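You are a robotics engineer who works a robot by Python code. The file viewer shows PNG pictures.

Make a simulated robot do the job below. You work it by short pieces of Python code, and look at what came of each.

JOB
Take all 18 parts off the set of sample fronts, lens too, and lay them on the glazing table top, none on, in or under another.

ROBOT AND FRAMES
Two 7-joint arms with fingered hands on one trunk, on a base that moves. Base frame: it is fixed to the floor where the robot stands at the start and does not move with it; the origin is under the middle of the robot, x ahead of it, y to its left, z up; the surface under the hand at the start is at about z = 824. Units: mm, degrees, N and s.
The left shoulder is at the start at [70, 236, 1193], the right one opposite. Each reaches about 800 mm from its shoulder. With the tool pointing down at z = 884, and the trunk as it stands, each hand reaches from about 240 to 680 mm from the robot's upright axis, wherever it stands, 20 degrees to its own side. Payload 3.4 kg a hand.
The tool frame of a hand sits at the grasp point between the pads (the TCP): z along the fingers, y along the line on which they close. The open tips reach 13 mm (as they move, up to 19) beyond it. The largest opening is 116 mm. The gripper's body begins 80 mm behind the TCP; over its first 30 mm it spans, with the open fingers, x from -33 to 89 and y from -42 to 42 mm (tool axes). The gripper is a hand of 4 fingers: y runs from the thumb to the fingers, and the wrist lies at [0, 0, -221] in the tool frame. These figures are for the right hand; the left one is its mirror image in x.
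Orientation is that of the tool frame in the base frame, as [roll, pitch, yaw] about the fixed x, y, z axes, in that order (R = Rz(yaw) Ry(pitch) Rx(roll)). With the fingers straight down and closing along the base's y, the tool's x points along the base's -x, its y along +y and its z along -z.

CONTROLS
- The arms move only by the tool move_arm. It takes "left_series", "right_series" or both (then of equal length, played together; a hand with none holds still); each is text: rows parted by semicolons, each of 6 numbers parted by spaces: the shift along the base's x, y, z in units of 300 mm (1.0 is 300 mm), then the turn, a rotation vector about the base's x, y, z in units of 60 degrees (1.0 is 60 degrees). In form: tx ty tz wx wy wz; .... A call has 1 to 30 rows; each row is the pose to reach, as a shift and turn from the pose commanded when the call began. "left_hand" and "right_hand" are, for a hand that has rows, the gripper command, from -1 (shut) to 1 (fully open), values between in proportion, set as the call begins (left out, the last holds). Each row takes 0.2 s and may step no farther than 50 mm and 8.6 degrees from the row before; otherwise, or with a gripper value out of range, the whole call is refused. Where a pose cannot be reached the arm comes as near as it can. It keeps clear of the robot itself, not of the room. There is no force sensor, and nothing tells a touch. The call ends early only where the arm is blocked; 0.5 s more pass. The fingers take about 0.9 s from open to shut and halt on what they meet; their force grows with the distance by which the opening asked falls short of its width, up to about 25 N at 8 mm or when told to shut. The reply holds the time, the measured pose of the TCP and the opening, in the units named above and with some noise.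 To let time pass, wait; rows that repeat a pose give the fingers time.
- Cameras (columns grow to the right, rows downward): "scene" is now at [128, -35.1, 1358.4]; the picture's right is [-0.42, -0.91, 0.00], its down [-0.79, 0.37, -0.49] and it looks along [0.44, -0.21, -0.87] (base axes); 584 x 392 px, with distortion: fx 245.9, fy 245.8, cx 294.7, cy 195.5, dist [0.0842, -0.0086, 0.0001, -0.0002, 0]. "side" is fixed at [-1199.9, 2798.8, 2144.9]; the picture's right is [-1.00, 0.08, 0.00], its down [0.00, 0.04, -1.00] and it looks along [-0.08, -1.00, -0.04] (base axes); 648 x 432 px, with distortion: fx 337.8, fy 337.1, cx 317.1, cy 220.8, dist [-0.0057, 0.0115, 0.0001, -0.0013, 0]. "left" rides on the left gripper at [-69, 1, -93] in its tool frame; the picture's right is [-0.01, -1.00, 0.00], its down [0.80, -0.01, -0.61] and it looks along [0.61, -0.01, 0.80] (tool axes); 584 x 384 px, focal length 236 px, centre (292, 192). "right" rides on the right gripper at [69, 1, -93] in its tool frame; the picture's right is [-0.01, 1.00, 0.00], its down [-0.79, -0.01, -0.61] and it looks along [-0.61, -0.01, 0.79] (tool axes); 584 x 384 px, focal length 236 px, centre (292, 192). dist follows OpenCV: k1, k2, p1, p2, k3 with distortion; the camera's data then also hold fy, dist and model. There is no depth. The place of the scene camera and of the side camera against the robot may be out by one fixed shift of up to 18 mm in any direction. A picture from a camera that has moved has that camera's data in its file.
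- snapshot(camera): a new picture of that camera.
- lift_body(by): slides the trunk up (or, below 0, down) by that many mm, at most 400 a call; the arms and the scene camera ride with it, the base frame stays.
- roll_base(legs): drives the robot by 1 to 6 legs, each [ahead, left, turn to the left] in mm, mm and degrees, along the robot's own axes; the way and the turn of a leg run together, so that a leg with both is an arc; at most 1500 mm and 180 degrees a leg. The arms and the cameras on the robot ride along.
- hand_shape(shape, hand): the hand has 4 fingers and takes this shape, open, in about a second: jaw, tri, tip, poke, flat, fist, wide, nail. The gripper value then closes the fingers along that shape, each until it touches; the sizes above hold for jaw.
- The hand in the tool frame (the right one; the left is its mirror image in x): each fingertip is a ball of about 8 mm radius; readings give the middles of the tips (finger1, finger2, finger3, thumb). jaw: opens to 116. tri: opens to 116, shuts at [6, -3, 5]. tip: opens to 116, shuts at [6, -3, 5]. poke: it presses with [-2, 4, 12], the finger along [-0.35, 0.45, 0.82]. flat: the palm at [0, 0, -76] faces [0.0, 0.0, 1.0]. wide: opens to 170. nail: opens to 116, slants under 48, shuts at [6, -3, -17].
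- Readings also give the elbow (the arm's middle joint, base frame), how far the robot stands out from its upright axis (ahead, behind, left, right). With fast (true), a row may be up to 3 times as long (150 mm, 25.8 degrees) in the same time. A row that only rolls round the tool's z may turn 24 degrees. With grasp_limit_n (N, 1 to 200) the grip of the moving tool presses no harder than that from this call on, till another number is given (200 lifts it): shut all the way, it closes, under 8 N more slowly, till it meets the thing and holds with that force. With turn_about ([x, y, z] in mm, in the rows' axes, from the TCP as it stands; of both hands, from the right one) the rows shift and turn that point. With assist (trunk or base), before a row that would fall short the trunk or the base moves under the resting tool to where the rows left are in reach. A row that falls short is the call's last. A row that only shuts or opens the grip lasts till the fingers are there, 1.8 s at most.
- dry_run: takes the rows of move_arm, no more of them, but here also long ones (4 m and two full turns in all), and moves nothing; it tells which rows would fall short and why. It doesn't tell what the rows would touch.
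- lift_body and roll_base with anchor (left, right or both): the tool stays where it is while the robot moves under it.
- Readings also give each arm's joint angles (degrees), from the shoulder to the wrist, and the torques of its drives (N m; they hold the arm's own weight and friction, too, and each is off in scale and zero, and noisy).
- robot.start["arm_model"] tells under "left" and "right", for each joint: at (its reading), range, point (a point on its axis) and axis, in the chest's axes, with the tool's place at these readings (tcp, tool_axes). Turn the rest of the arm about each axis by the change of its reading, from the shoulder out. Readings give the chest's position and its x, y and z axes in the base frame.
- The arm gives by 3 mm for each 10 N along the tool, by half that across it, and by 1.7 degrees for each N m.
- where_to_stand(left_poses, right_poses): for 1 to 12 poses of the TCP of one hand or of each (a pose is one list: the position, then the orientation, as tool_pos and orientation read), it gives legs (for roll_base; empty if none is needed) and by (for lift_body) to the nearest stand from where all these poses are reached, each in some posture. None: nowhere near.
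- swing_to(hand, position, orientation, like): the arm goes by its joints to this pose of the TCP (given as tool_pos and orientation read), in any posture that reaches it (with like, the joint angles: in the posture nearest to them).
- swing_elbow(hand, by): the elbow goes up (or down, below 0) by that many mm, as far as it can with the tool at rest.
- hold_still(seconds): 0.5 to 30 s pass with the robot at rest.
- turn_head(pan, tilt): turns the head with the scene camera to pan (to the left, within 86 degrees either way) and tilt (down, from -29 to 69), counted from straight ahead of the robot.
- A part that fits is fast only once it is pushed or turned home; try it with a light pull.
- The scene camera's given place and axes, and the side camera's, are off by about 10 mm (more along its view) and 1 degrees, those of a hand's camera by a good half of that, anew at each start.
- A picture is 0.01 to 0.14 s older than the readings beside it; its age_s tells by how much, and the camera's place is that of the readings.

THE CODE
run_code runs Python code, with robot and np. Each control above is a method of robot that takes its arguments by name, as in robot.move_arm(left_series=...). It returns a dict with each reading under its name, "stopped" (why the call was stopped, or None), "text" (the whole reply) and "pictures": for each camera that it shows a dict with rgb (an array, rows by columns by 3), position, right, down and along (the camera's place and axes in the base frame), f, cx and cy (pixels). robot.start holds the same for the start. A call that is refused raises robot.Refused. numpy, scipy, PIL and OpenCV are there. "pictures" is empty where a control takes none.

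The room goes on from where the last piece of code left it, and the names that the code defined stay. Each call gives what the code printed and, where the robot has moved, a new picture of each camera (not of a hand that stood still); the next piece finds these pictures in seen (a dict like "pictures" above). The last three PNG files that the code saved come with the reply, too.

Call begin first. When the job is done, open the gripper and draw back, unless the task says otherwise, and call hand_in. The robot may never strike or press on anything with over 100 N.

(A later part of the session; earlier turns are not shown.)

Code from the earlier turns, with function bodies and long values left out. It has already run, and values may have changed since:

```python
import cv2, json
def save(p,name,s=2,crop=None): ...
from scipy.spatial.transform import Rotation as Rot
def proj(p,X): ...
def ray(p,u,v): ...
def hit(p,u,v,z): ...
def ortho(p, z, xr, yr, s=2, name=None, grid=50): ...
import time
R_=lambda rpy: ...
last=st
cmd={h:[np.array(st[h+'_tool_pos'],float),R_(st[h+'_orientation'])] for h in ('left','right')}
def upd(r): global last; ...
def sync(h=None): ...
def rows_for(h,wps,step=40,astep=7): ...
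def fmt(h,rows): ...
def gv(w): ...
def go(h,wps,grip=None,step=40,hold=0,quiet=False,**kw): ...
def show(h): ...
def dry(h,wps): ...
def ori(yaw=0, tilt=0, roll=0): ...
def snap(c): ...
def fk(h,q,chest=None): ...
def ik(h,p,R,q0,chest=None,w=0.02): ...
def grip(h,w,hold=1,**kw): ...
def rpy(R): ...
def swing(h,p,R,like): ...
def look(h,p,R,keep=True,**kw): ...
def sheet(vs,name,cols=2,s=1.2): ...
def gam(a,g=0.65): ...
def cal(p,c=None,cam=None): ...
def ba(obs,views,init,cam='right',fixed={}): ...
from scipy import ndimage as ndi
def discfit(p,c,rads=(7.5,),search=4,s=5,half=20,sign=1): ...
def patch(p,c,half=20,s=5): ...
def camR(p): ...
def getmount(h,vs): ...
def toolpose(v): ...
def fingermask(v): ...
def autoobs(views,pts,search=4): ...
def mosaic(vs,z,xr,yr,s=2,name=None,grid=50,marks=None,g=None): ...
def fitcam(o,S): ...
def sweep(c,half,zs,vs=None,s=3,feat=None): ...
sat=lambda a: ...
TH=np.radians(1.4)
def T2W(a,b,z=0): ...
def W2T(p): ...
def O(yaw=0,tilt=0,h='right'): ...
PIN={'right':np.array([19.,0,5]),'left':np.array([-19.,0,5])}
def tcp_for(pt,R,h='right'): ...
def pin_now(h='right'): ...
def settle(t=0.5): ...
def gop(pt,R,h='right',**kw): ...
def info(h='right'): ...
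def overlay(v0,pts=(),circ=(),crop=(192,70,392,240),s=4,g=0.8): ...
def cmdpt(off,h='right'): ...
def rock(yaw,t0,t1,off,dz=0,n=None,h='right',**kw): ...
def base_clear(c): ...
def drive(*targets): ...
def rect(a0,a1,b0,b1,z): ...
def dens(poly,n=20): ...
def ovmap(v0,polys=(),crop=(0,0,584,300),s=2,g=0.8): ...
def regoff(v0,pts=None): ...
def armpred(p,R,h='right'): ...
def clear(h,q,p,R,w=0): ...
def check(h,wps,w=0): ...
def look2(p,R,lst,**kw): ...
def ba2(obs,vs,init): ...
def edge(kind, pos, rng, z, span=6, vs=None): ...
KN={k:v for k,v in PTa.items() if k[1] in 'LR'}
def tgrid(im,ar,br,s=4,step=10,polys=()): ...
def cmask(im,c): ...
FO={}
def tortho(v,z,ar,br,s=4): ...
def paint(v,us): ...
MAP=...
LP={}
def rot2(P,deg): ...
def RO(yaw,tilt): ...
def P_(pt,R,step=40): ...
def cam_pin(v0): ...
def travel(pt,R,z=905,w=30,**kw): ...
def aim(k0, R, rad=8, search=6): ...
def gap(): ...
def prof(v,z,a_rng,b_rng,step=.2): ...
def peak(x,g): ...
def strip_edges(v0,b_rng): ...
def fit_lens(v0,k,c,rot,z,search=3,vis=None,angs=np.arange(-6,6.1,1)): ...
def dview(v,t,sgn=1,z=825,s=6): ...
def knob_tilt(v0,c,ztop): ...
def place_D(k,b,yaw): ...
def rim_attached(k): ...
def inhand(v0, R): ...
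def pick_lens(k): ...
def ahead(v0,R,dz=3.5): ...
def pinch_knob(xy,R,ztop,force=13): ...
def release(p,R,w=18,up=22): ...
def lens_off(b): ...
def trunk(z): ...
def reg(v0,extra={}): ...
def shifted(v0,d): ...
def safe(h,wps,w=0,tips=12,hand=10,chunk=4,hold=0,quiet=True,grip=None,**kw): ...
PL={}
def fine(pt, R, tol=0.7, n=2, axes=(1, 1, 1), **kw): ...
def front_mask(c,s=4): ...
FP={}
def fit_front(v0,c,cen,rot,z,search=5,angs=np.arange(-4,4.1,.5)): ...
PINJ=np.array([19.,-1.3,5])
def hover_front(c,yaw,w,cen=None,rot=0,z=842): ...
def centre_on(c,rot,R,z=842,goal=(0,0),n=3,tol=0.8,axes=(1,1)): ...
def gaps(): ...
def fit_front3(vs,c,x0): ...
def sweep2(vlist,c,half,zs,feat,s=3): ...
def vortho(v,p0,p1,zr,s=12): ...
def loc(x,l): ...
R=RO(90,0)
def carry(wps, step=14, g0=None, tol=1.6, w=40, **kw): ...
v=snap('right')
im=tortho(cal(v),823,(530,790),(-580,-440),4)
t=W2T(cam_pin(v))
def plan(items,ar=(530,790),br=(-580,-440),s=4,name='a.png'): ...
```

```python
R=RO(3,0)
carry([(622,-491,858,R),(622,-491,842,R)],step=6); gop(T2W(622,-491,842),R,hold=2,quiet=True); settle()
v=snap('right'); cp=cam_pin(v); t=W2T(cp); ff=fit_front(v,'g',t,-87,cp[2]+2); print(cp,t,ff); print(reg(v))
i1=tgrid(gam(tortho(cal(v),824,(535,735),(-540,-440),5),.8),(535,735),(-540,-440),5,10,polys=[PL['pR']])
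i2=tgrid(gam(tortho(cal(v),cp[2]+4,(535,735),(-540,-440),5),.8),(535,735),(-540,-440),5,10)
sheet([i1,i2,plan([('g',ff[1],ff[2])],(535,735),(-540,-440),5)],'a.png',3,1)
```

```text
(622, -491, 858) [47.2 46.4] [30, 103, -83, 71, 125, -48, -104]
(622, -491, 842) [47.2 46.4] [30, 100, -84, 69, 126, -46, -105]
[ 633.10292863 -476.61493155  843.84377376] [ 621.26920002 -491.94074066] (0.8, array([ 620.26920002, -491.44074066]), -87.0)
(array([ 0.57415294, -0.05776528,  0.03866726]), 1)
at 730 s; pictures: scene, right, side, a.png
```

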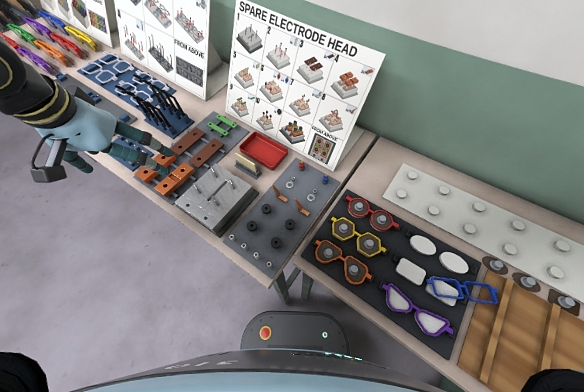

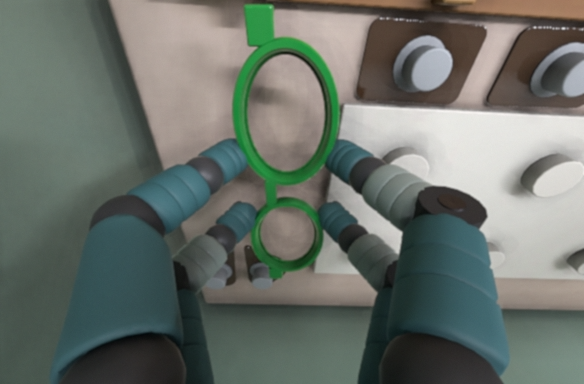

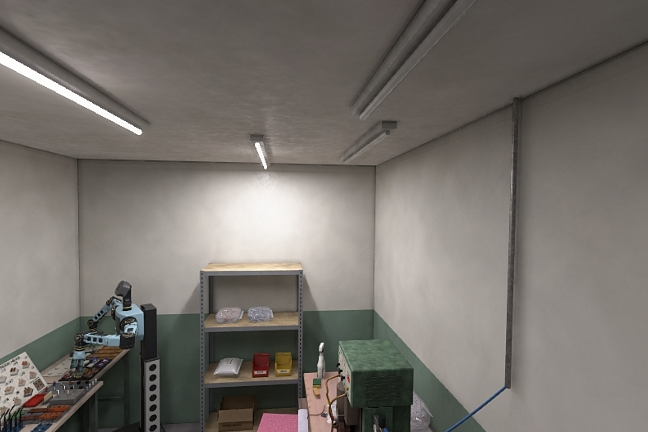

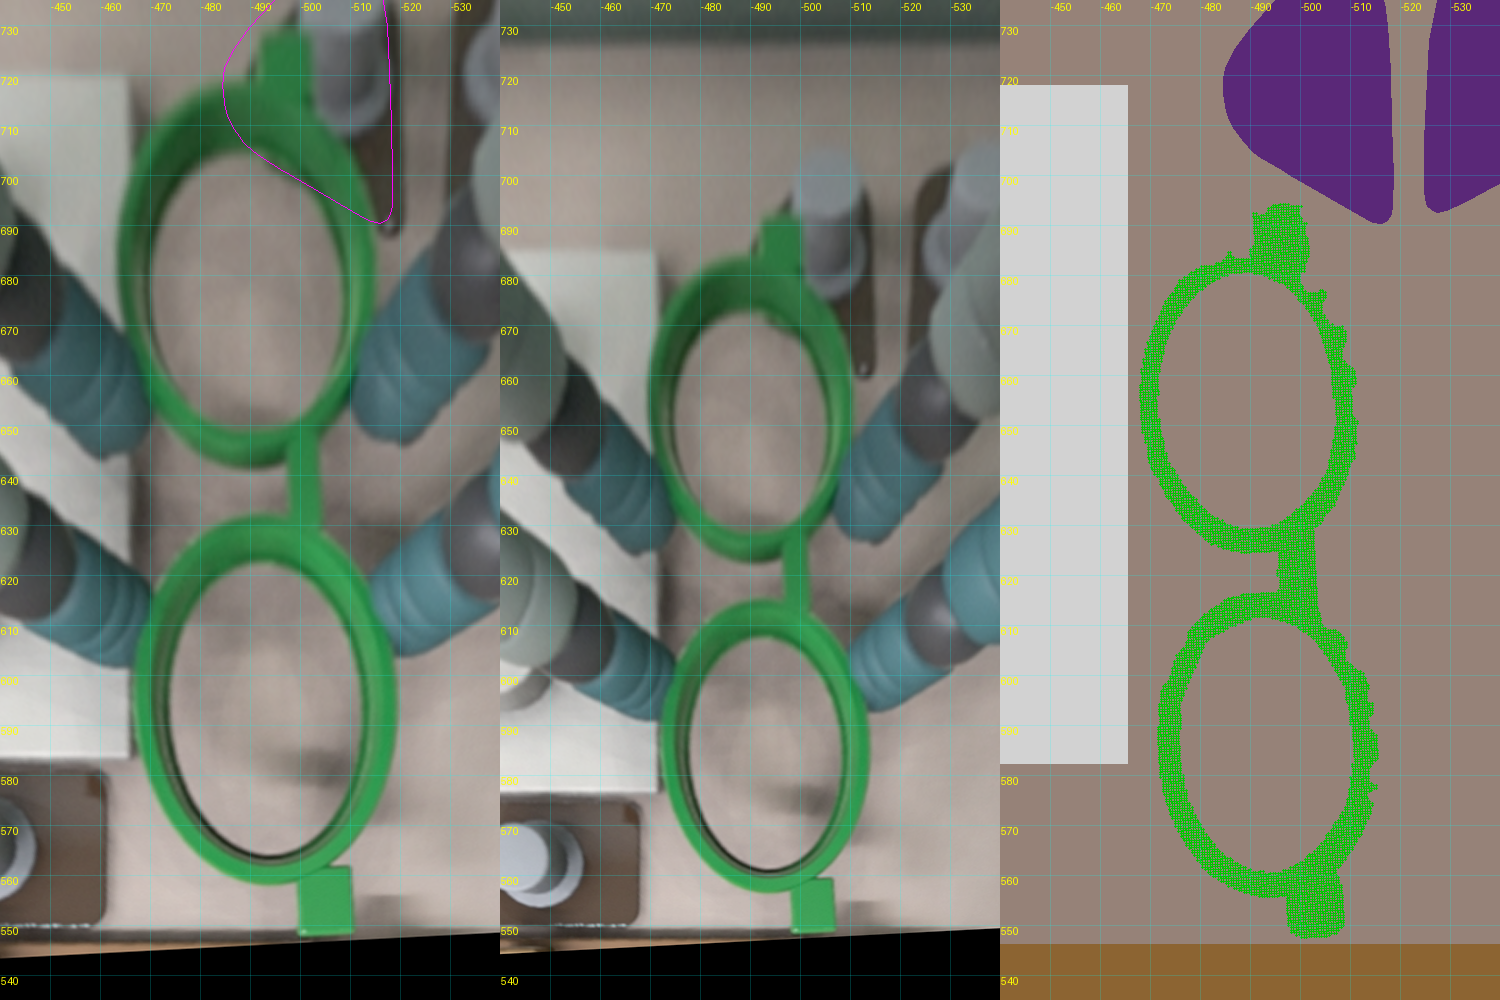

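```python
tg=T2W(622.6,-490.6,832.6)
gop(tg,R,step=2.5,hold=2,quiet=True); settle(); v=snap('right'); cp=cam_pin(v); print(W2T(cp),cp[2],pin_now(),gaps(),last['right_fingertips'])
i1=overlay(v,s=2,crop=(160,0,420,300))
grip('right',39,hold=4); settle(); v=snap('right'); i2=overlay(v,s=2,crop=(160,0,420,300))
gop(tg+[0,0,6],R,step=3,quiet=True); gop(tg+[0,0,32],R,step=8,hold=1,quiet=True); settle(); v=snap('right'); i3=overlay(v,s=2,crop=(160,0,420,300))
sheet([i1,i2,i3],'a.png',3,1); print(fit_front(v,'g',(621,-491),-87,824.1))
save(tgrid(gam(tortho(cal(v),826,(535,735),(-570,-440),5),.8),(535,735),(-570,-440),5,10),'b.png',1)
```

```text
[ 620.87201403 -491.01419697] 835.12129603427 [ 632.47431331 -476.2068751   835.50234505] (47.2, 46.4) [[19.1, 23.9, 3.6], [-19.2, 23.0, 4.0], [-18.8, -23.4, 5.0], [19.5, -23.3, 5.1]]
(0.75, array([ 620.5, -492. ]), -85.0)
at 736 s; pictures: scene, right, side, a.png, b.png
```

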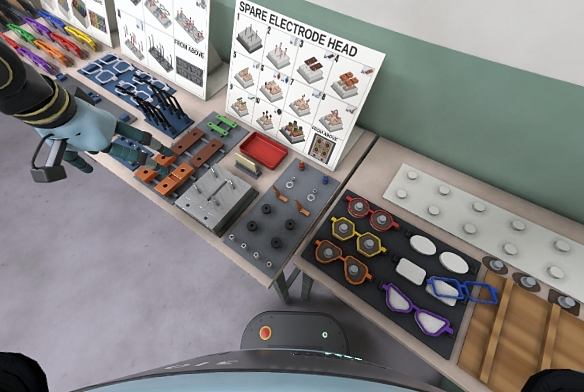

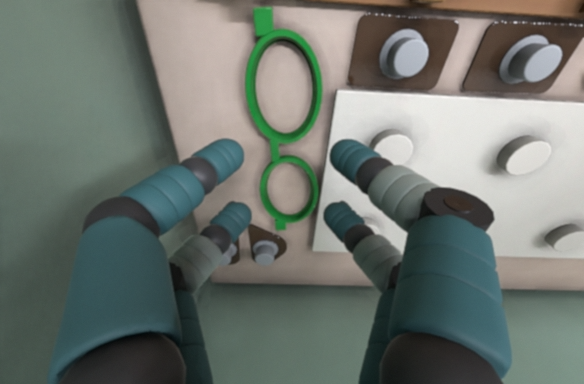

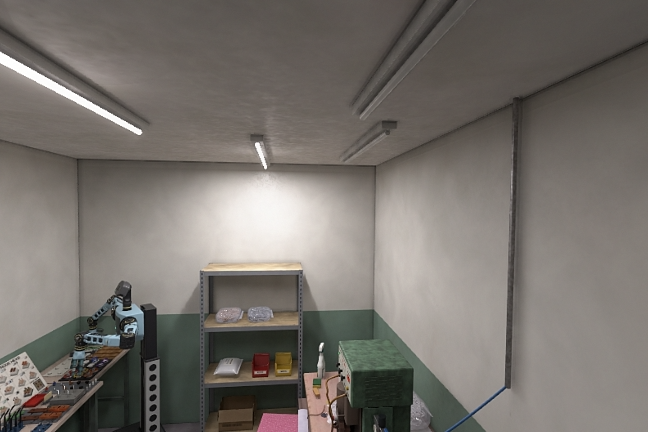

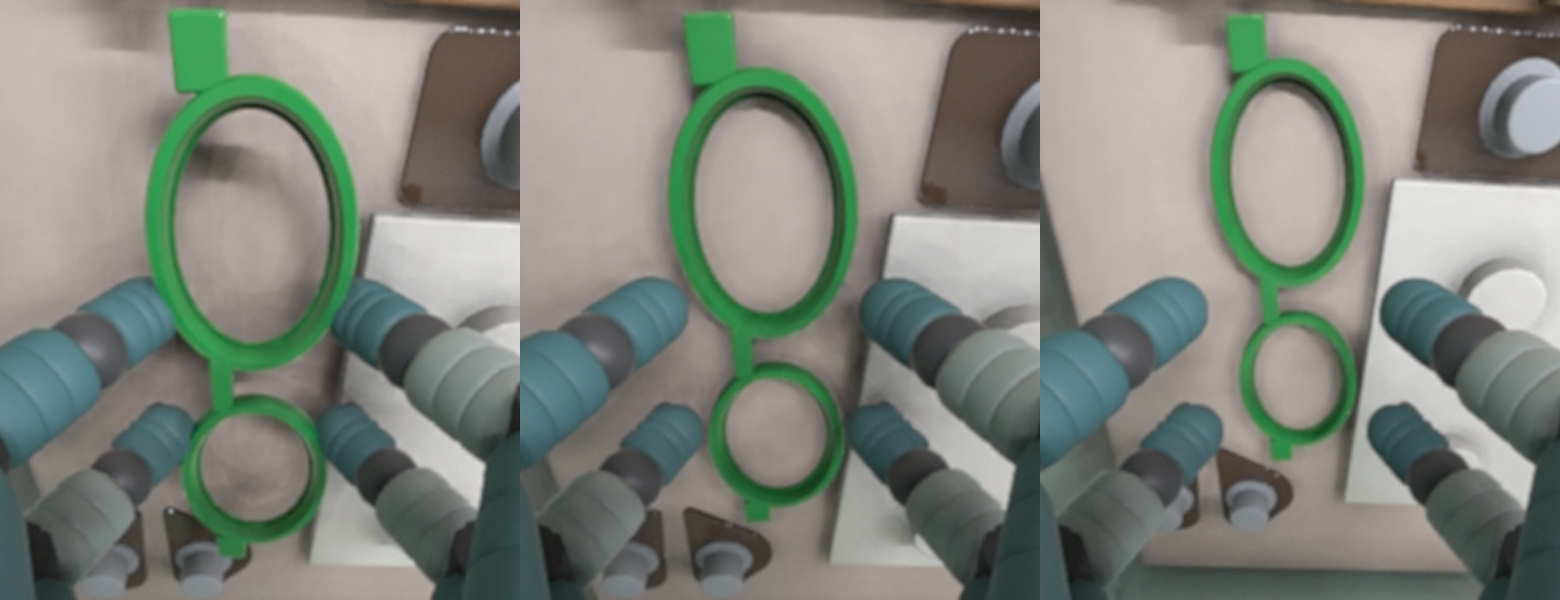

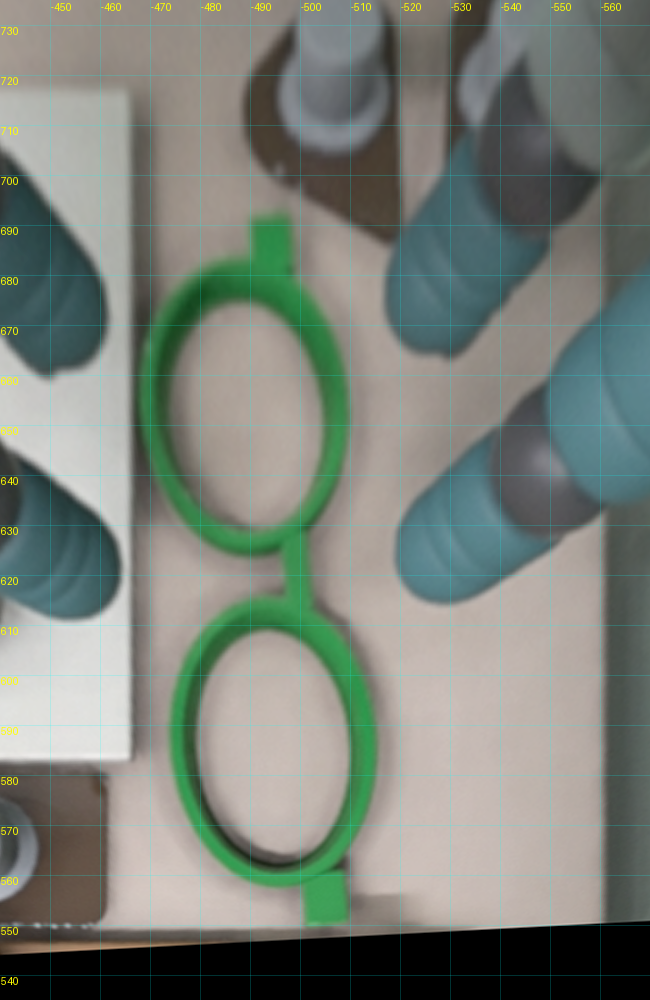

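```python
DONE={'g':((620.5,-492),-85)}
safe('right',[P_(T2W(600,-460,885),RO(5,0),20)],w=40)
trunk(1320)
PIN['right']=PINJ
vsb=[]
for (a,b,z,yaw,tl) in [(500,-215,895,60,0),(450,-160,885,110,5),(455,-175,880,119,20)]:
    travel(T2W(a,b,z),RO(yaw,tl),z=900,w=70,grip=gv(70)); settle(); vsb.append(snap('right')); info()
xb,sc_,X=fit_front3(vsb,'b',[463.2,-200,838,29,13,7]); print(xb.round(1),sc_)
sheet([overlay(v,pts=X[::40],s=2,crop=(60,0,520,300)) for v in vsb],'a.png',2,.85)
```

```text
chest [66.8, -25.6, 1323.8] pin [ 611.1 -446.5  959.2]
pin [ 505.3 -203.7  893.5] w 69.7 tips [[19.5, 43.2, 5.1], [-19.4, 42.3, 5.1], [-20.0, -42.8, 5.0], [18.7, -43.4, 5.1]] q [18.0, 94.0, -64.0, 123.0, 65.0, -51.0, -77.0] elb [431.4, -396.0, 1322.3] out [439.0, 263.0, 568.0, 575.0]
pin [ 455.5 -148.9  885.2] w 69.7 tips [[19.5, 43.2, 5.1], [-19.4, 42.3, 5.1], [-20.0, -42.8, 5.0], [18.7, -43.4, 5.1]] q [14.0, 89.0, -64.0, 132.0, 53.0, -51.0, -113.0] elb [430.8, -389.9, 1295.8] out [439.0, 263.0, 568.0, 574.0]
pin [ 459.8 -163.1  879.6] w 69.7 tips [[19.5, 43.2, 5.1], [-19.4, 42.3, 5.1], [-20.0, -42.8, 5.0], [18.7, -43.4, 5.1]] q [12.0, 97.0, -67.0, 124.0, 86.0, -30.0, -155.0] elb [425.6, -397.6, 1333.3] out [439.0, 263.0, 568.0, 575.0]
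[ 462.9 -198.5  836.2   31.5   16.7    4.4] 0.6587138
at 751 s; pictures: scene, right, left, side, a.png
```

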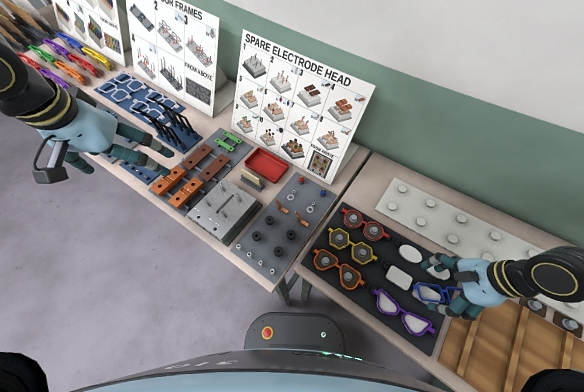

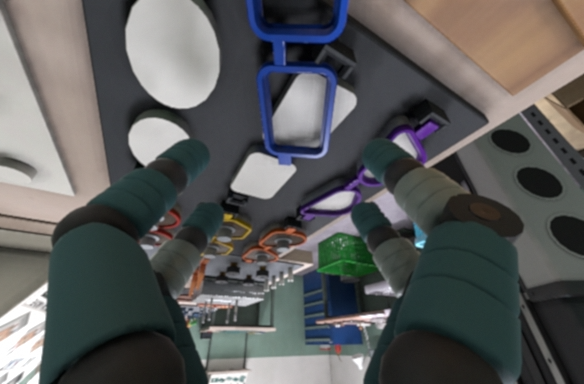

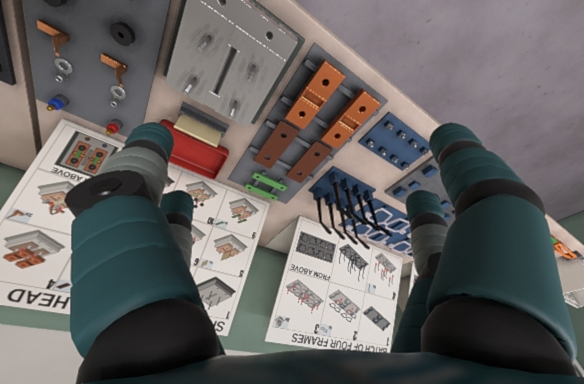

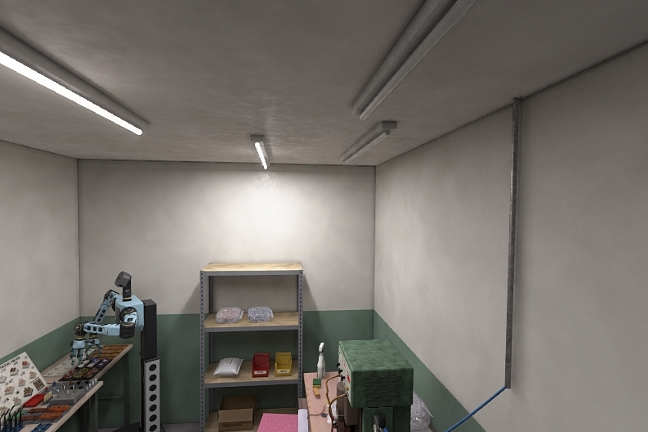

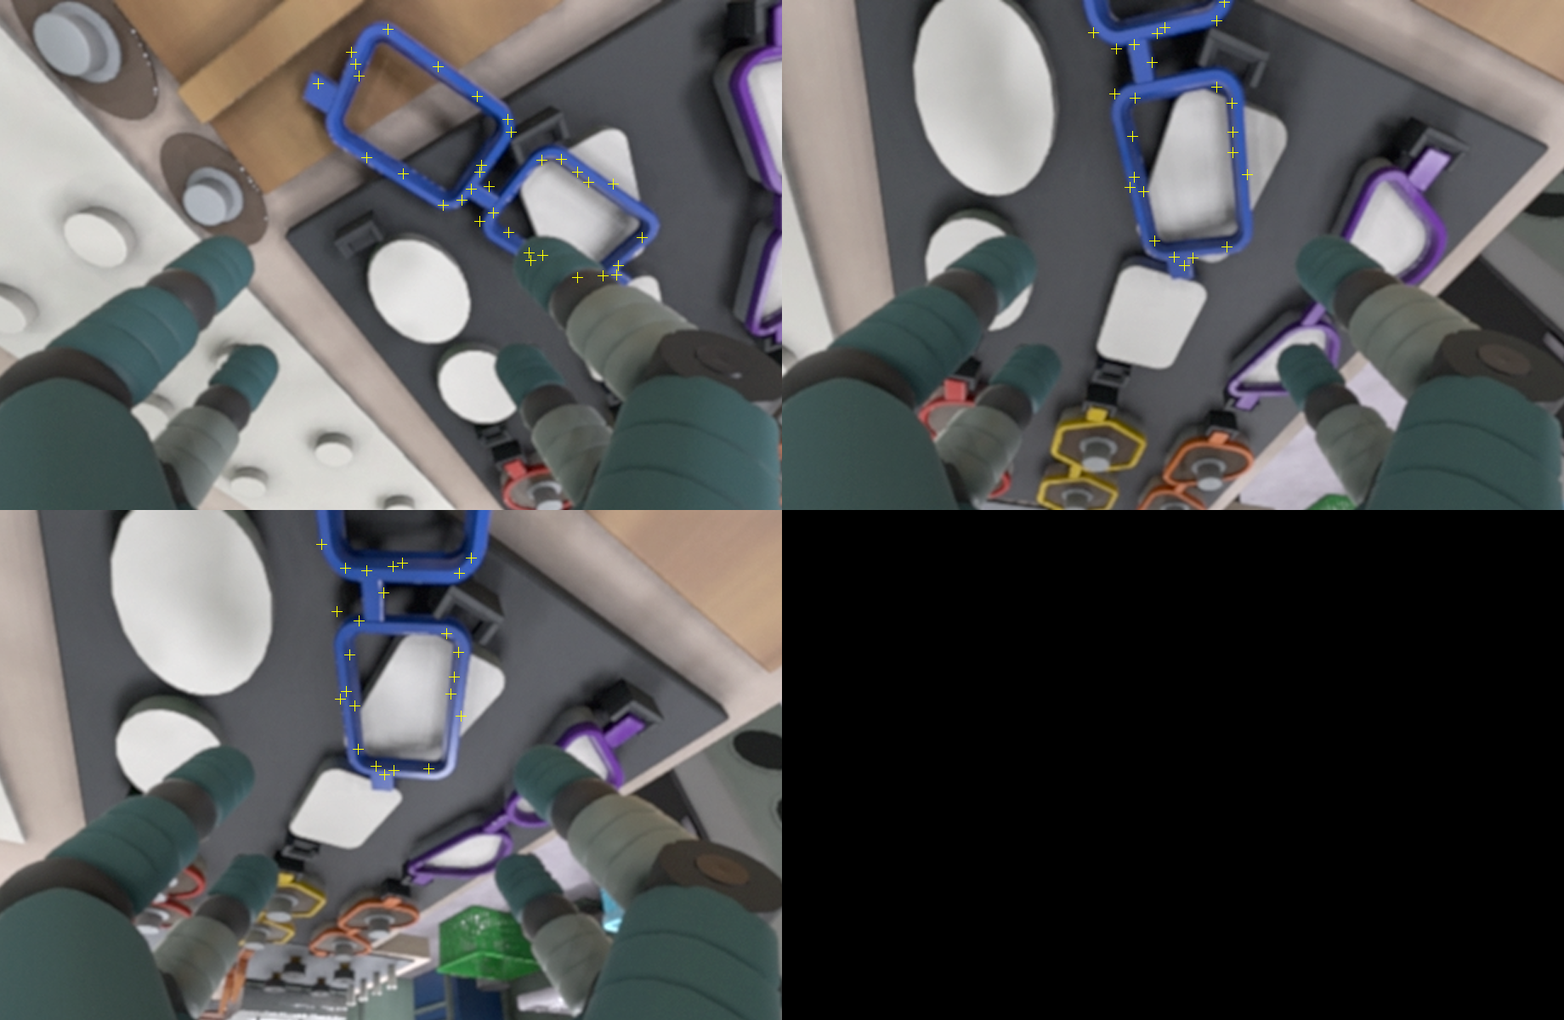

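```python
ims=[tgrid(gam(tortho(cal(v),838,(400,520),(-270,-110),4),.7),(400,520),(-270,-110),4,10) for v in vsb]
tpl=np.zeros((480,640,3),np.uint8)
for u in FP['b']: cv2.circle(tpl,(int(320-u[1]*4),int(240-u[0]*4)),1,(60,90,255),-1)
sheet(ims+[tgrid(tpl,(-60,60),(-80,80),4,10)],'a.png',2,1.2); print(np.round(LP['bL'].min(0),1),np.round(LP['bL'].max(0),1),W2T(KN['bR']),W2T(KN['bL']))
```

```text
[-16.5 -25.1] [16.3 24.9] [ 435.62985107 -167.49505565] [435.62514116 -99.75040704]
at 751 s; pictures: a.png
```

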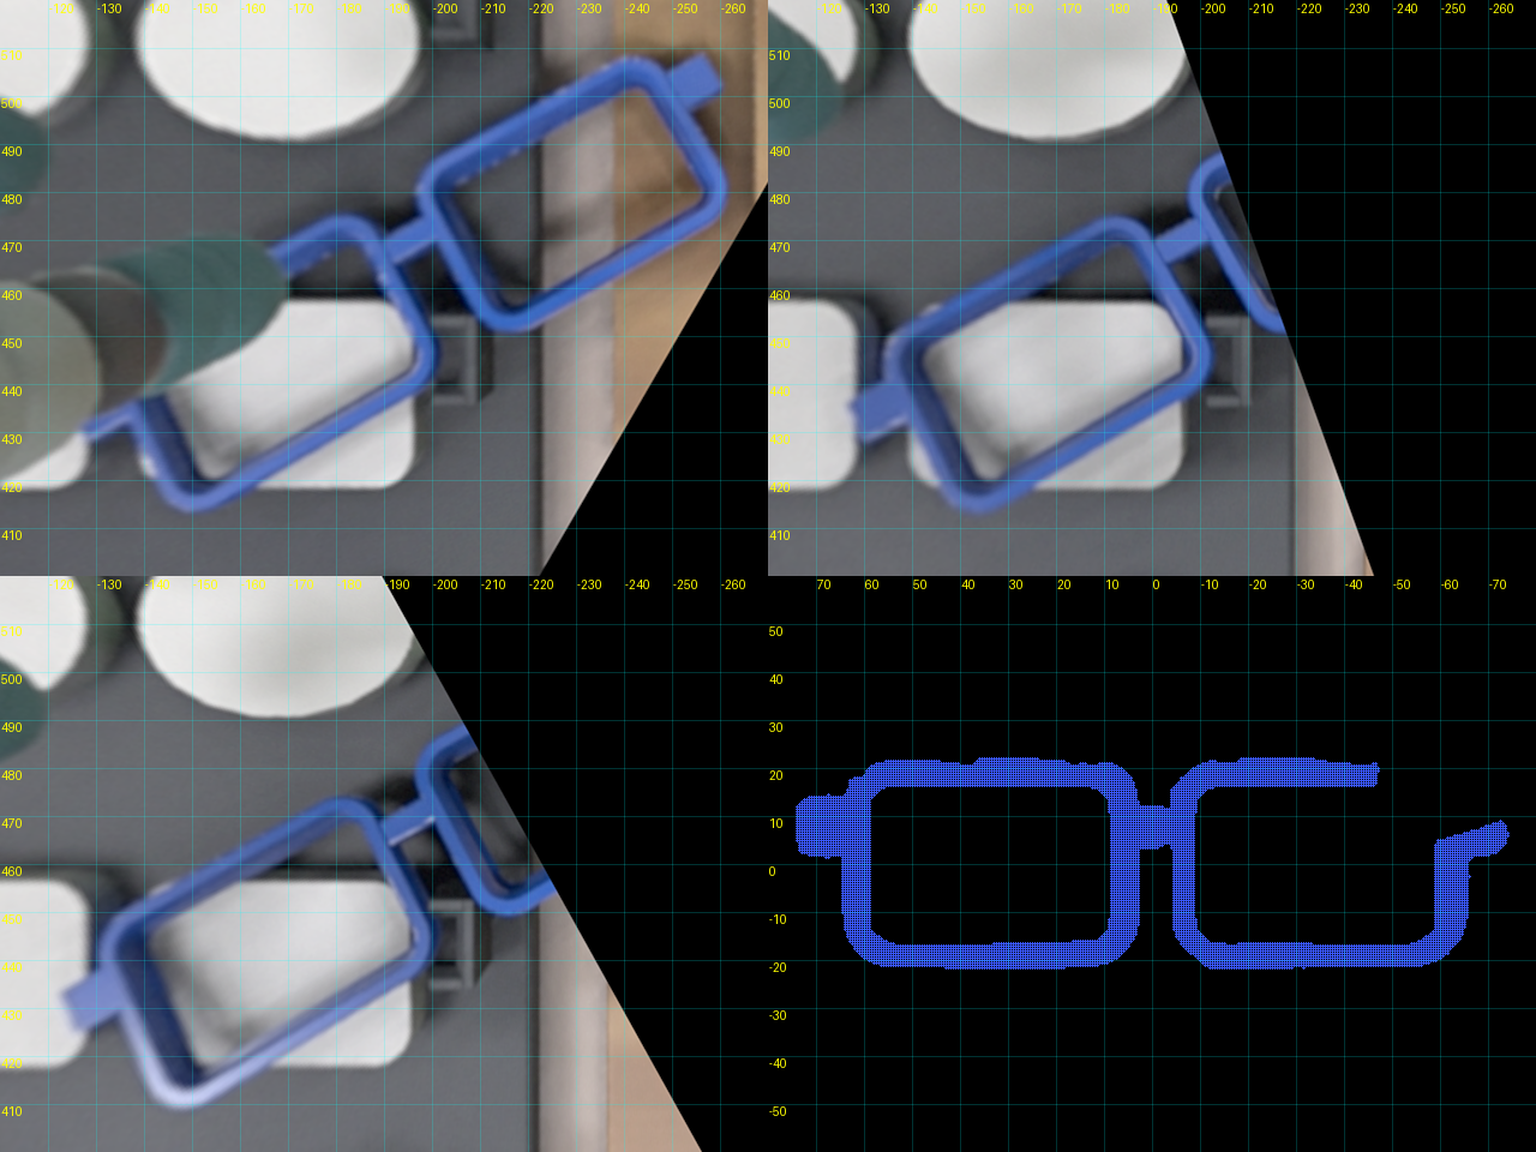

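```python
print([np.round([np.r_[W2T(q),q[2]] for q in P],1).tolist() for P in MAP])
def rrect(cx,cy,hx,hy,r,n=5):
    o=[]
    for sx,sy,t0 in ((1,1,0),(-1,1,90),(-1,-1,180),(1,-1,270)):
        t=np.radians(t0+np.linspace(0,90,n)); o+=list(np.c_[cx+sx*(hx-r)+r*np.cos(t),cy+sy*(hy-r)+r*np.sin(t)])
    return np.array(o)
BQ=[]
for sg in (1,-1):
    Oo=rrect(0,sg*33.9,20.2,28.7,8.5); Ii=rrect(0,sg*33.9,16.5,25,4.8)
    for i in range(len(Oo)): j=(i+1)%len(Oo); BQ.append(np.array([Oo[i],Oo[j],Ii[j],Ii[i]]))
    BQ.append(np.array([(3.7,sg*61),(12.3,sg*61),(12.3,sg*71.8),(3.7,sg*71.8)]))
BQ.append(np.array([(5.7,-6),(10.3,-6),(10.3,6),(5.7,6)])); BQ=np.array(BQ)
def bpts(x,L):
    Q=Rot.from_euler('ZYX',x[3:6],degrees=True).apply(L.reshape(-1,3))+x[:3]; return np.c_[Q[:,0]*np.cos(TH)-Q[:,1]*np.sin(TH),Q[:,0]*np.sin(TH)+Q[:,1]*np.cos(TH),Q[:,2]].reshape(L.shape)
BL=np.concatenate([np.concatenate([BQ,np.full(BQ.shape[:2]+(1,),z)],2) for z in (-2.5,2.5)],1)
def rend(v,x,s=2):
    U=proj(v,bpts(x,BL)); im=np.zeros((384*s,584*s),np.uint8)
    for u in U:
        if np.isfinite(u).all(): cv2.fillConvexPoly(im,cv2.convexHull((((u+.5)*s-.5)*16).round().astype(np.int32)),255,cv2.LINE_8,4)
    return cv2.resize(im,(584,384),interpolation=cv2.INTER_AREA)/255.
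def fit_blue(vs,x0):
    D=[(cal(v),cmask(v['rgb'],'b').astype(float),~ndi.binary_dilation(fingermask(v),iterations=3)) for v in vs]; x=np.array(x0,float)
    for sg in (3,1.2):
        M=[ndi.gaussian_filter(m*k,sg) for v,m,k in D]
        roi=[ndi.binary_dilation(rend(v,x)>0,iterations=9) for v,m,k in D]
        f=lambda x: np.concatenate([(ndi.gaussian_filter(rend(v,x)*k,sg)-Mi)[r_] for (v,m,k),Mi,r_ in zip(D,M,roi)])
        for it in range(5):
            r0=f(x); J=np.array([(f(x+d)-f(x-d))/(2*.5) for d in np.eye(6)*.5]).T; x=x-np.linalg.lstsq(J,r0,rcond=None)[0]
    return x,np.sqrt((f(x)**2).mean())
t0=time.time(); xb,e_=fit_blue(vsb,[463.2,-200,838,29,13,7]); print(xb.round(1),e_,time.time()-t0)
ims=[]
for v in vsb:
    m=rend(cal(v),xb); im=cv2.resize(gam(v['rgb'],.8),None,fx=2,fy=2,interpolation=cv2.INTER_CUBIC); cs,_=cv2.findContours((cv2.resize(m,None,fx=2,fy=2)>.5).astype(np.uint8),cv2.RETR_LIST,1); cv2.drawContours(im,cs,-1,(255,255,0),1); ims.append(im[:450,300:850])
sheet(ims,'a.png',3,1)
from scipy.optimize import linprog
def rest(x,ped=(437.7,-167.6),edge=-219):
    L=np.array([q[0]+(q[1]-q[0])*s_+(q[3]-q[0])*t_ for q in BQ for s_ in np.linspace(0,1,30) for t_ in (0,.5,1)])
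    W=rot2(L*[np.cos(np.radians(x[4])),1],x[3])+x[:2]; d=np.abs(W-ped)-[19.6-7,28.3-7]; inp=(np.linalg.norm(np.maximum(d,0),axis=1)<7)
    H=np.where(inp,838,np.where(W[:,1]>edge,830,np.where(W[:,1]>-233,821.6,824.3)))
    r=linprog([1,0,0],A_ub=-np.c_[np.ones(len(L)),L],b_ub=-H,bounds=[(None,None)]*3); z0,sx,sy=r.x
    return z0+2.5,-np.degrees(np.arcsin(sx)),np.degrees(np.arcsin(sy)),L[np.abs(np.c_[np.ones(len(L)),L]@r.x-H)<1e-4].round(1)
print(rest(xb))
```

```text
[[[303.0, 132.0, 821.6], [303.0, -562.0, 821.6], [776.0, -562.0, 821.6], [776.0, 132.0, 821.6]], [[582.4, 33.8, 824.3], [582.4, -465.4, 824.3], [718.0, -465.4, 824.3], [718.0, 33.8, 824.3]], [[325.0, 121.0, 828.0], [325.0, -220.0, 828.0], [548.4, -220.0, 828.0], [548.4, 121.0, 828.0]], [[327.0, -238.0, 824.3], [327.0, -549.0, 824.3], [546.2, -549.0, 824.3], [546.2, -238.0, 824.3]]]
[ 463.3 -200.1  839.8   30.9   12.5    4. ] 0.22800720844177286 5.072799205780029
(np.float64(837.6129245970899), np.float64(4.411839662087218), np.float64(6.153288513725077), array([[-16.5,  15.1],
       [ 16.5,  38.8],
       [ 20.2, -33.2]]))
at 751 s; pictures: a.png
```

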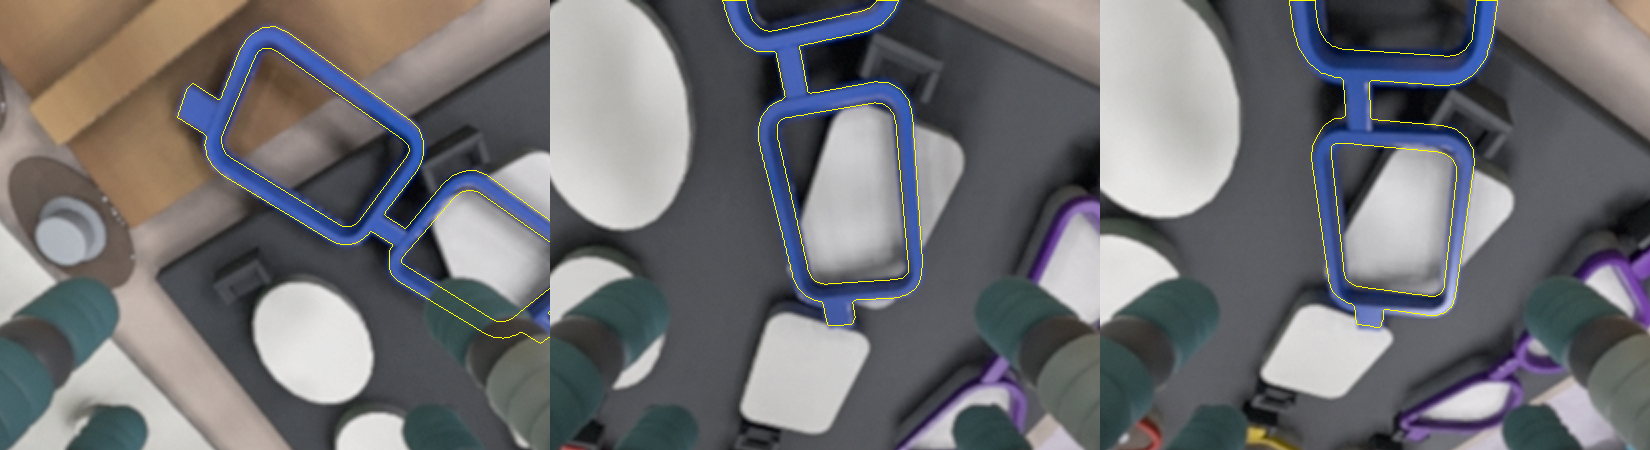

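```python
xb=np.array([463.3,-200.1,840.2,30.9,12.5,5.9])
Rf=Rot.from_euler('ZYX',[30.9+1.4,10,5.9],degrees=True); R=Rf*O(90,15)
pb=loc(xb,(0,40,0.4)); print(pb,W2T(pb),'tips',[(pb+R.apply([0,s*28,0])).round(1) for s in (1,-1)])
up=Rf.apply([0,0,1.])
w=[P_(pb+up*24,R,15),P_(pb,R,5)]; print(check('right',w,52))
safe('right',w[:1],w=52,hold=2,grip=gv(52)); settle(); v=snap('right'); info()
x2,e_=fit_blue([v]+vsb[1:],xb); print(x2.round(1),e_)
save(overlay(v,pts=[pb+R.apply([0,s*20.2,0]) for s in (1,-1)]+[cam_pin(v)+R.apply([0,s*34,0]) for s in (1,-1)],s=3,crop=(130,0,470,260)),'a.png',1)
```

```text
[ 447.63669832 -154.60266569  844.60268748] [ 443.72579432 -165.49325478] tips [array([ 424.3, -169.3,  849.5]), array([ 470.9, -139.9,  839.7])]
({'elbow': 105, 'wrist': 211, 'tips': 302, 'hand': 253, 'elbz': 347, 'camz': 71}, 0.0, [14.0, 85.0, -65.0, 113.0, 90.0, -45.0, -158.0])
pin [ 452.7 -153.6  867.5] w 51.9 tips [[18.9, 33.2, 4.1], [-18.6, 33.9, 3.7], [-19.3, -34.5, 4.7], [18.8, -34.3, 3.6]] q [14.0, 89.0, -63.0, 117.0, 92.0, -46.0, -158.0] elb [431.8, -390.1, 1294.2] out [439.0, 263.0, 568.0, 572.0]
[ 463.1 -200.4  839.4   30.6   11.8    3.4] 0.26274051040278373
at 753 s; pictures: scene, right, side, a.png
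```

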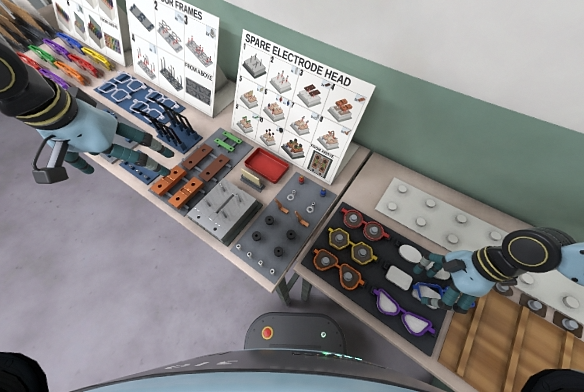

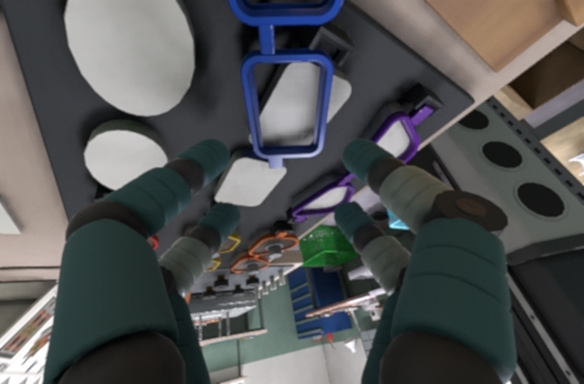

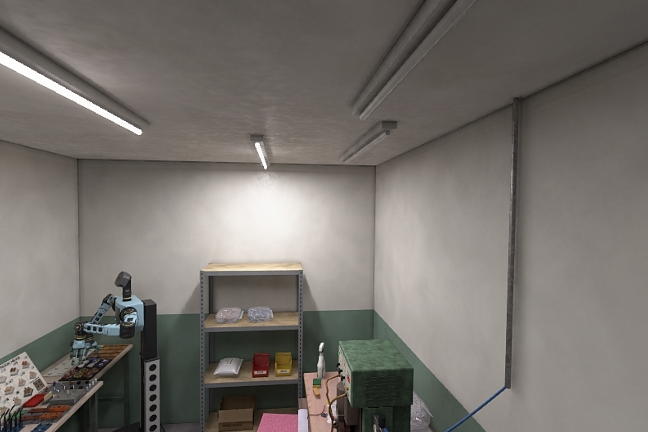

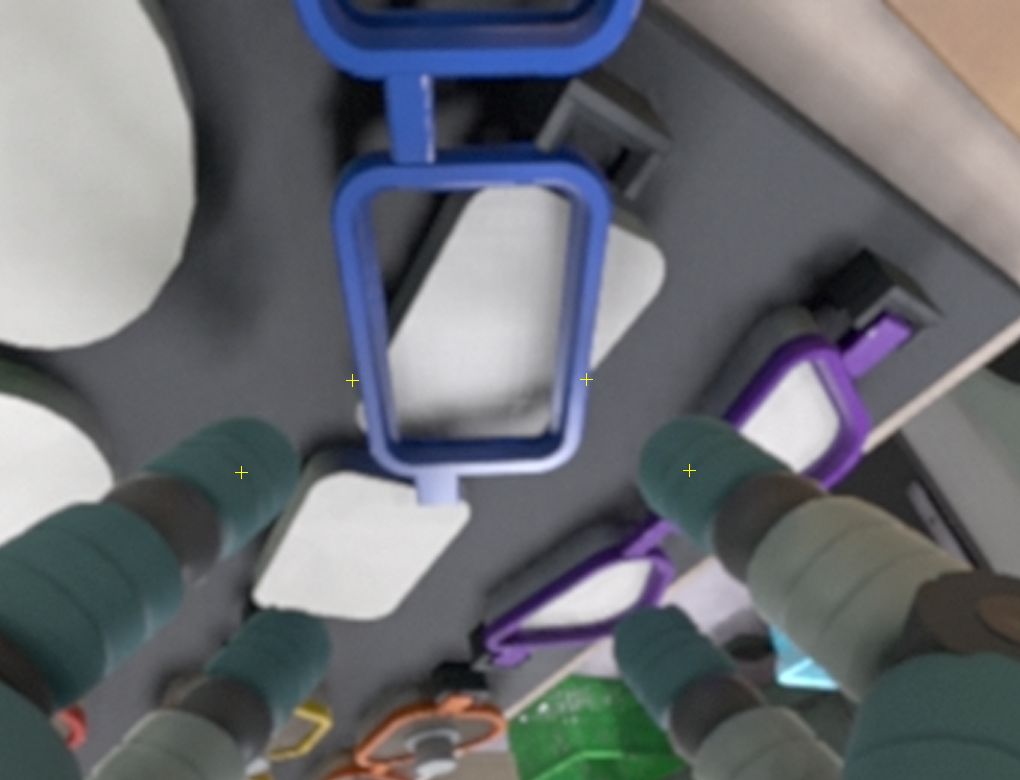

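```python
Rf=Rot.from_euler('ZYX',[30.7+1.4,8.7,5.9],degrees=True); R=Rf*O(90,15)
pb=loc(xb,(-0.7,41,0)); pb[2]=843.8
gop(pb+up*10,R,step=5,quiet=True); gop(pb+up*3,R,step=3,hold=1,quiet=True); off=fine(pb+up*3,R); print('off',off.round(1))
gop(pb+off,R,step=1.5,hold=2,quiet=True); settle(); v=snap('right'); info(); print(cam_pin(v),pb)
save(overlay(v,pts=[pb+R.apply([0,s*20.2,0]) for s in (1,-1)]+[cam_pin(v)+R.apply([0,s*34,0]) for s in (1,-1)],s=3,crop=(130,0,470,260)),'a.png',1)
```

```text
off [-0.4  0.   0.2]
pin [ 447.5 -154.   843.9] w 50.7 tips [[18.9, 33.4, 4.3], [-18.6, 33.9, 3.7], [-19.3, -34.5, 4.7], [18.3, -33.6, 5.2]] q [12.0, 86.0, -64.0, 115.0, 88.0, -43.0, -157.0] elb [432.6, -386.2, 1281.5] out [439.0, 263.0, 569.0, 570.0]
[ 446.18044504 -154.46508581  844.45789601] [ 446.45156162 -154.12643544  843.8       ]
at 759 s; pictures: scene, right, side, a.png
```

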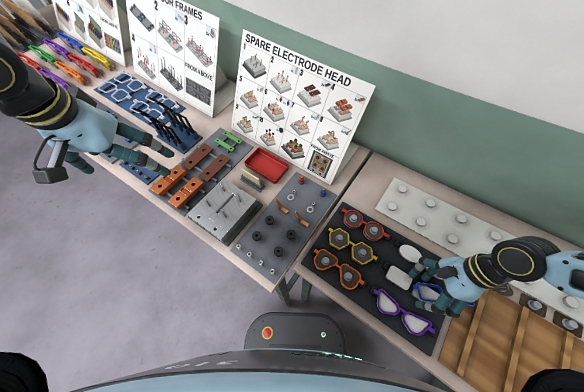

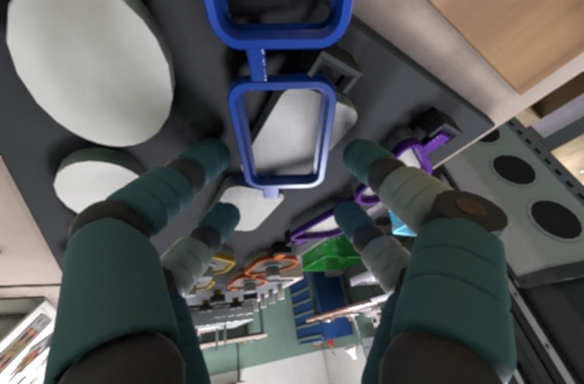

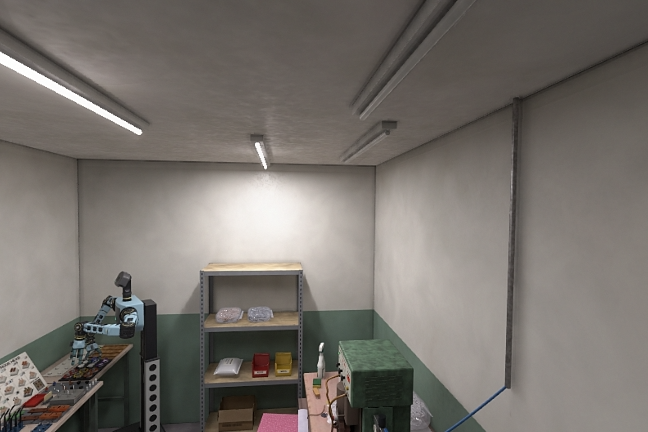

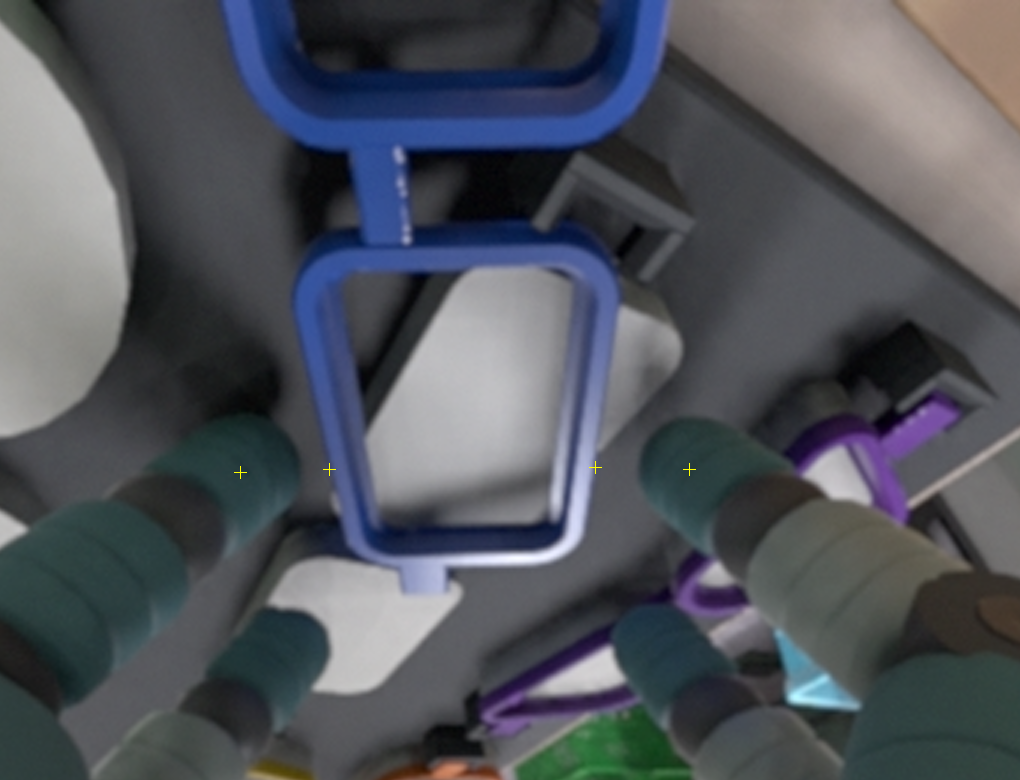

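```python
Rf=Rot.from_euler('ZYX',[30.7+1.4,8.0,5.9],degrees=True); R=Rf*O(90,15)
pb2=pb+off+[0,0,-1.2]
gop(pb2,R,step=1.5,hold=3,quiet=True); settle(); v=snap('right'); info(); print(cam_pin(v))
ims=[overlay(v,s=2,crop=(130,0,470,260))]
grip('right',0,hold=5,grasp_limit_n=7); settle(); info(); print(gaps()); ims.append(overlay(snap('right'),s=2,crop=(130,0,470,260)))
sheet(ims,'a.png',2,1.1)
```

```text
pin [ 446.1 -155.1  844.3] w 51.3 tips [[18.9, 33.4, 4.3], [-18.6, 33.9, 3.7], [-19.3, -34.5, 4.7], [17.8, -33.3, 3.4]] q [12.0, 86.0, -64.0, 115.0, 88.0, -41.0, -157.0] elb [430.8, -390.0, 1281.5] out [439.0, 263.0, 569.0, 570.0]
[ 446.05963586 -155.28384183  844.01619392]
pin [ 444.7 -153.4  844.8] w 25.1 tips [[18.2, 26.5, 3.5], [-18.6, 6.3, 4.3], [-18.8, -7.1, 3.7], [18.9, -25.7, 3.3]] q [12.0, 86.0, -64.0, 115.0, 88.0, -41.0, -157.0] elb [431.5, -389.3, 1280.4] out [439.0, 263.0, 569.0, 570.0]
(52.2, 13.4)
at 763 s; pictures: scene, right, side, a.png
```

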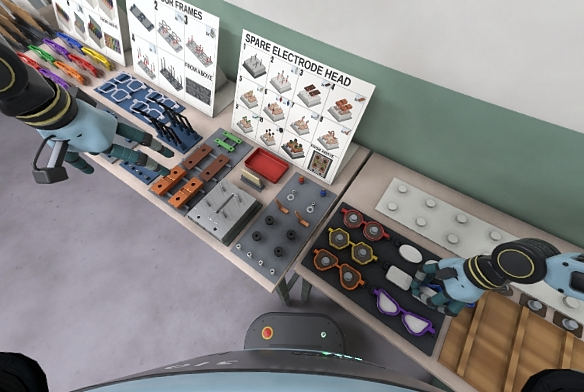

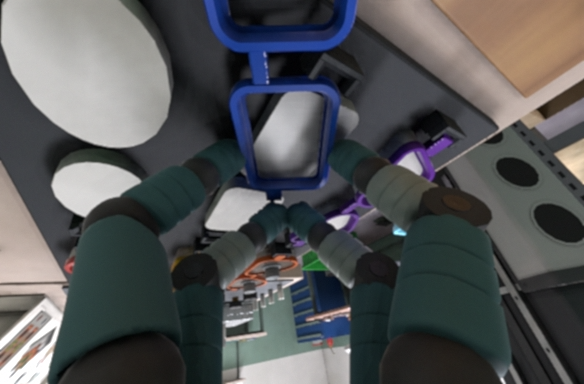

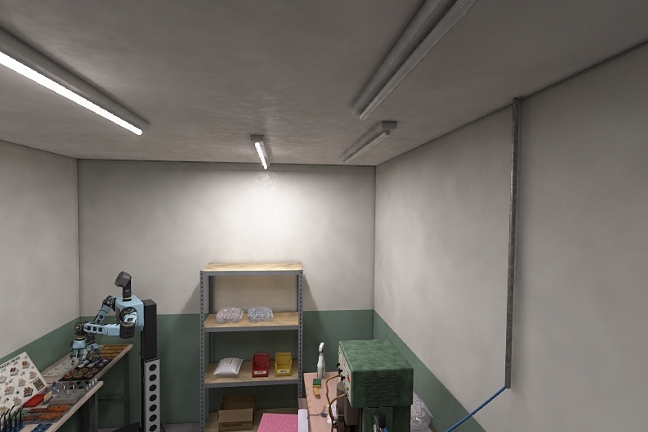

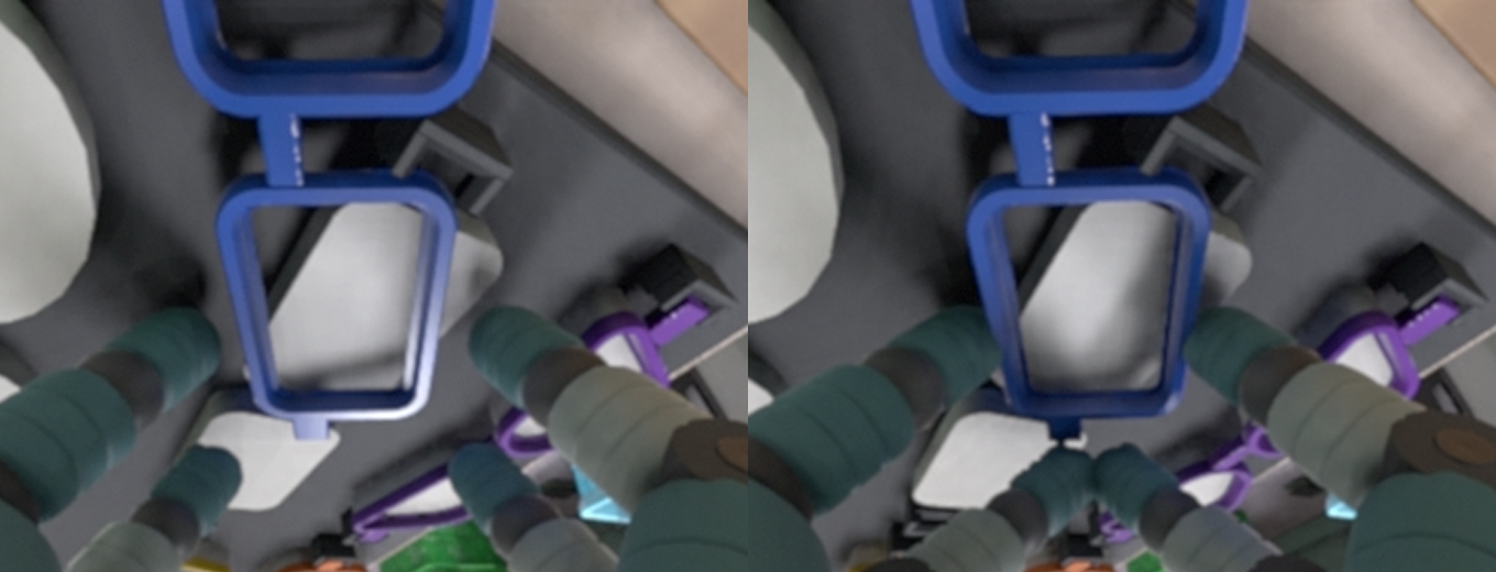

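```python
ims=[]
for dz in (3,6,10):
    gop(pb2+[0,0,dz],R,step=2,hold=1,quiet=True); settle(); v=snap('right'); print(dz,gaps(),pin_now().round(1)); ims.append(overlay(v,s=2,crop=(130,0,470,260)))
    if abs(gap()-52.2)>2: break
sheet(ims,'a.png',3,.8)
s_=snap('scene'); save(s_,'b.png',5,crop=(380,240,540,340))
```

```text
3 (52.2, 12.1) [ 447.1 -154.4  846. ]
6 (52.2, 12.1) [ 446.5 -153.1  848.2]
10 (52.2, 12.1) [ 445.7 -153.2  852.3]
at 766 s; pictures: scene, right, side, a.png, b.png
```

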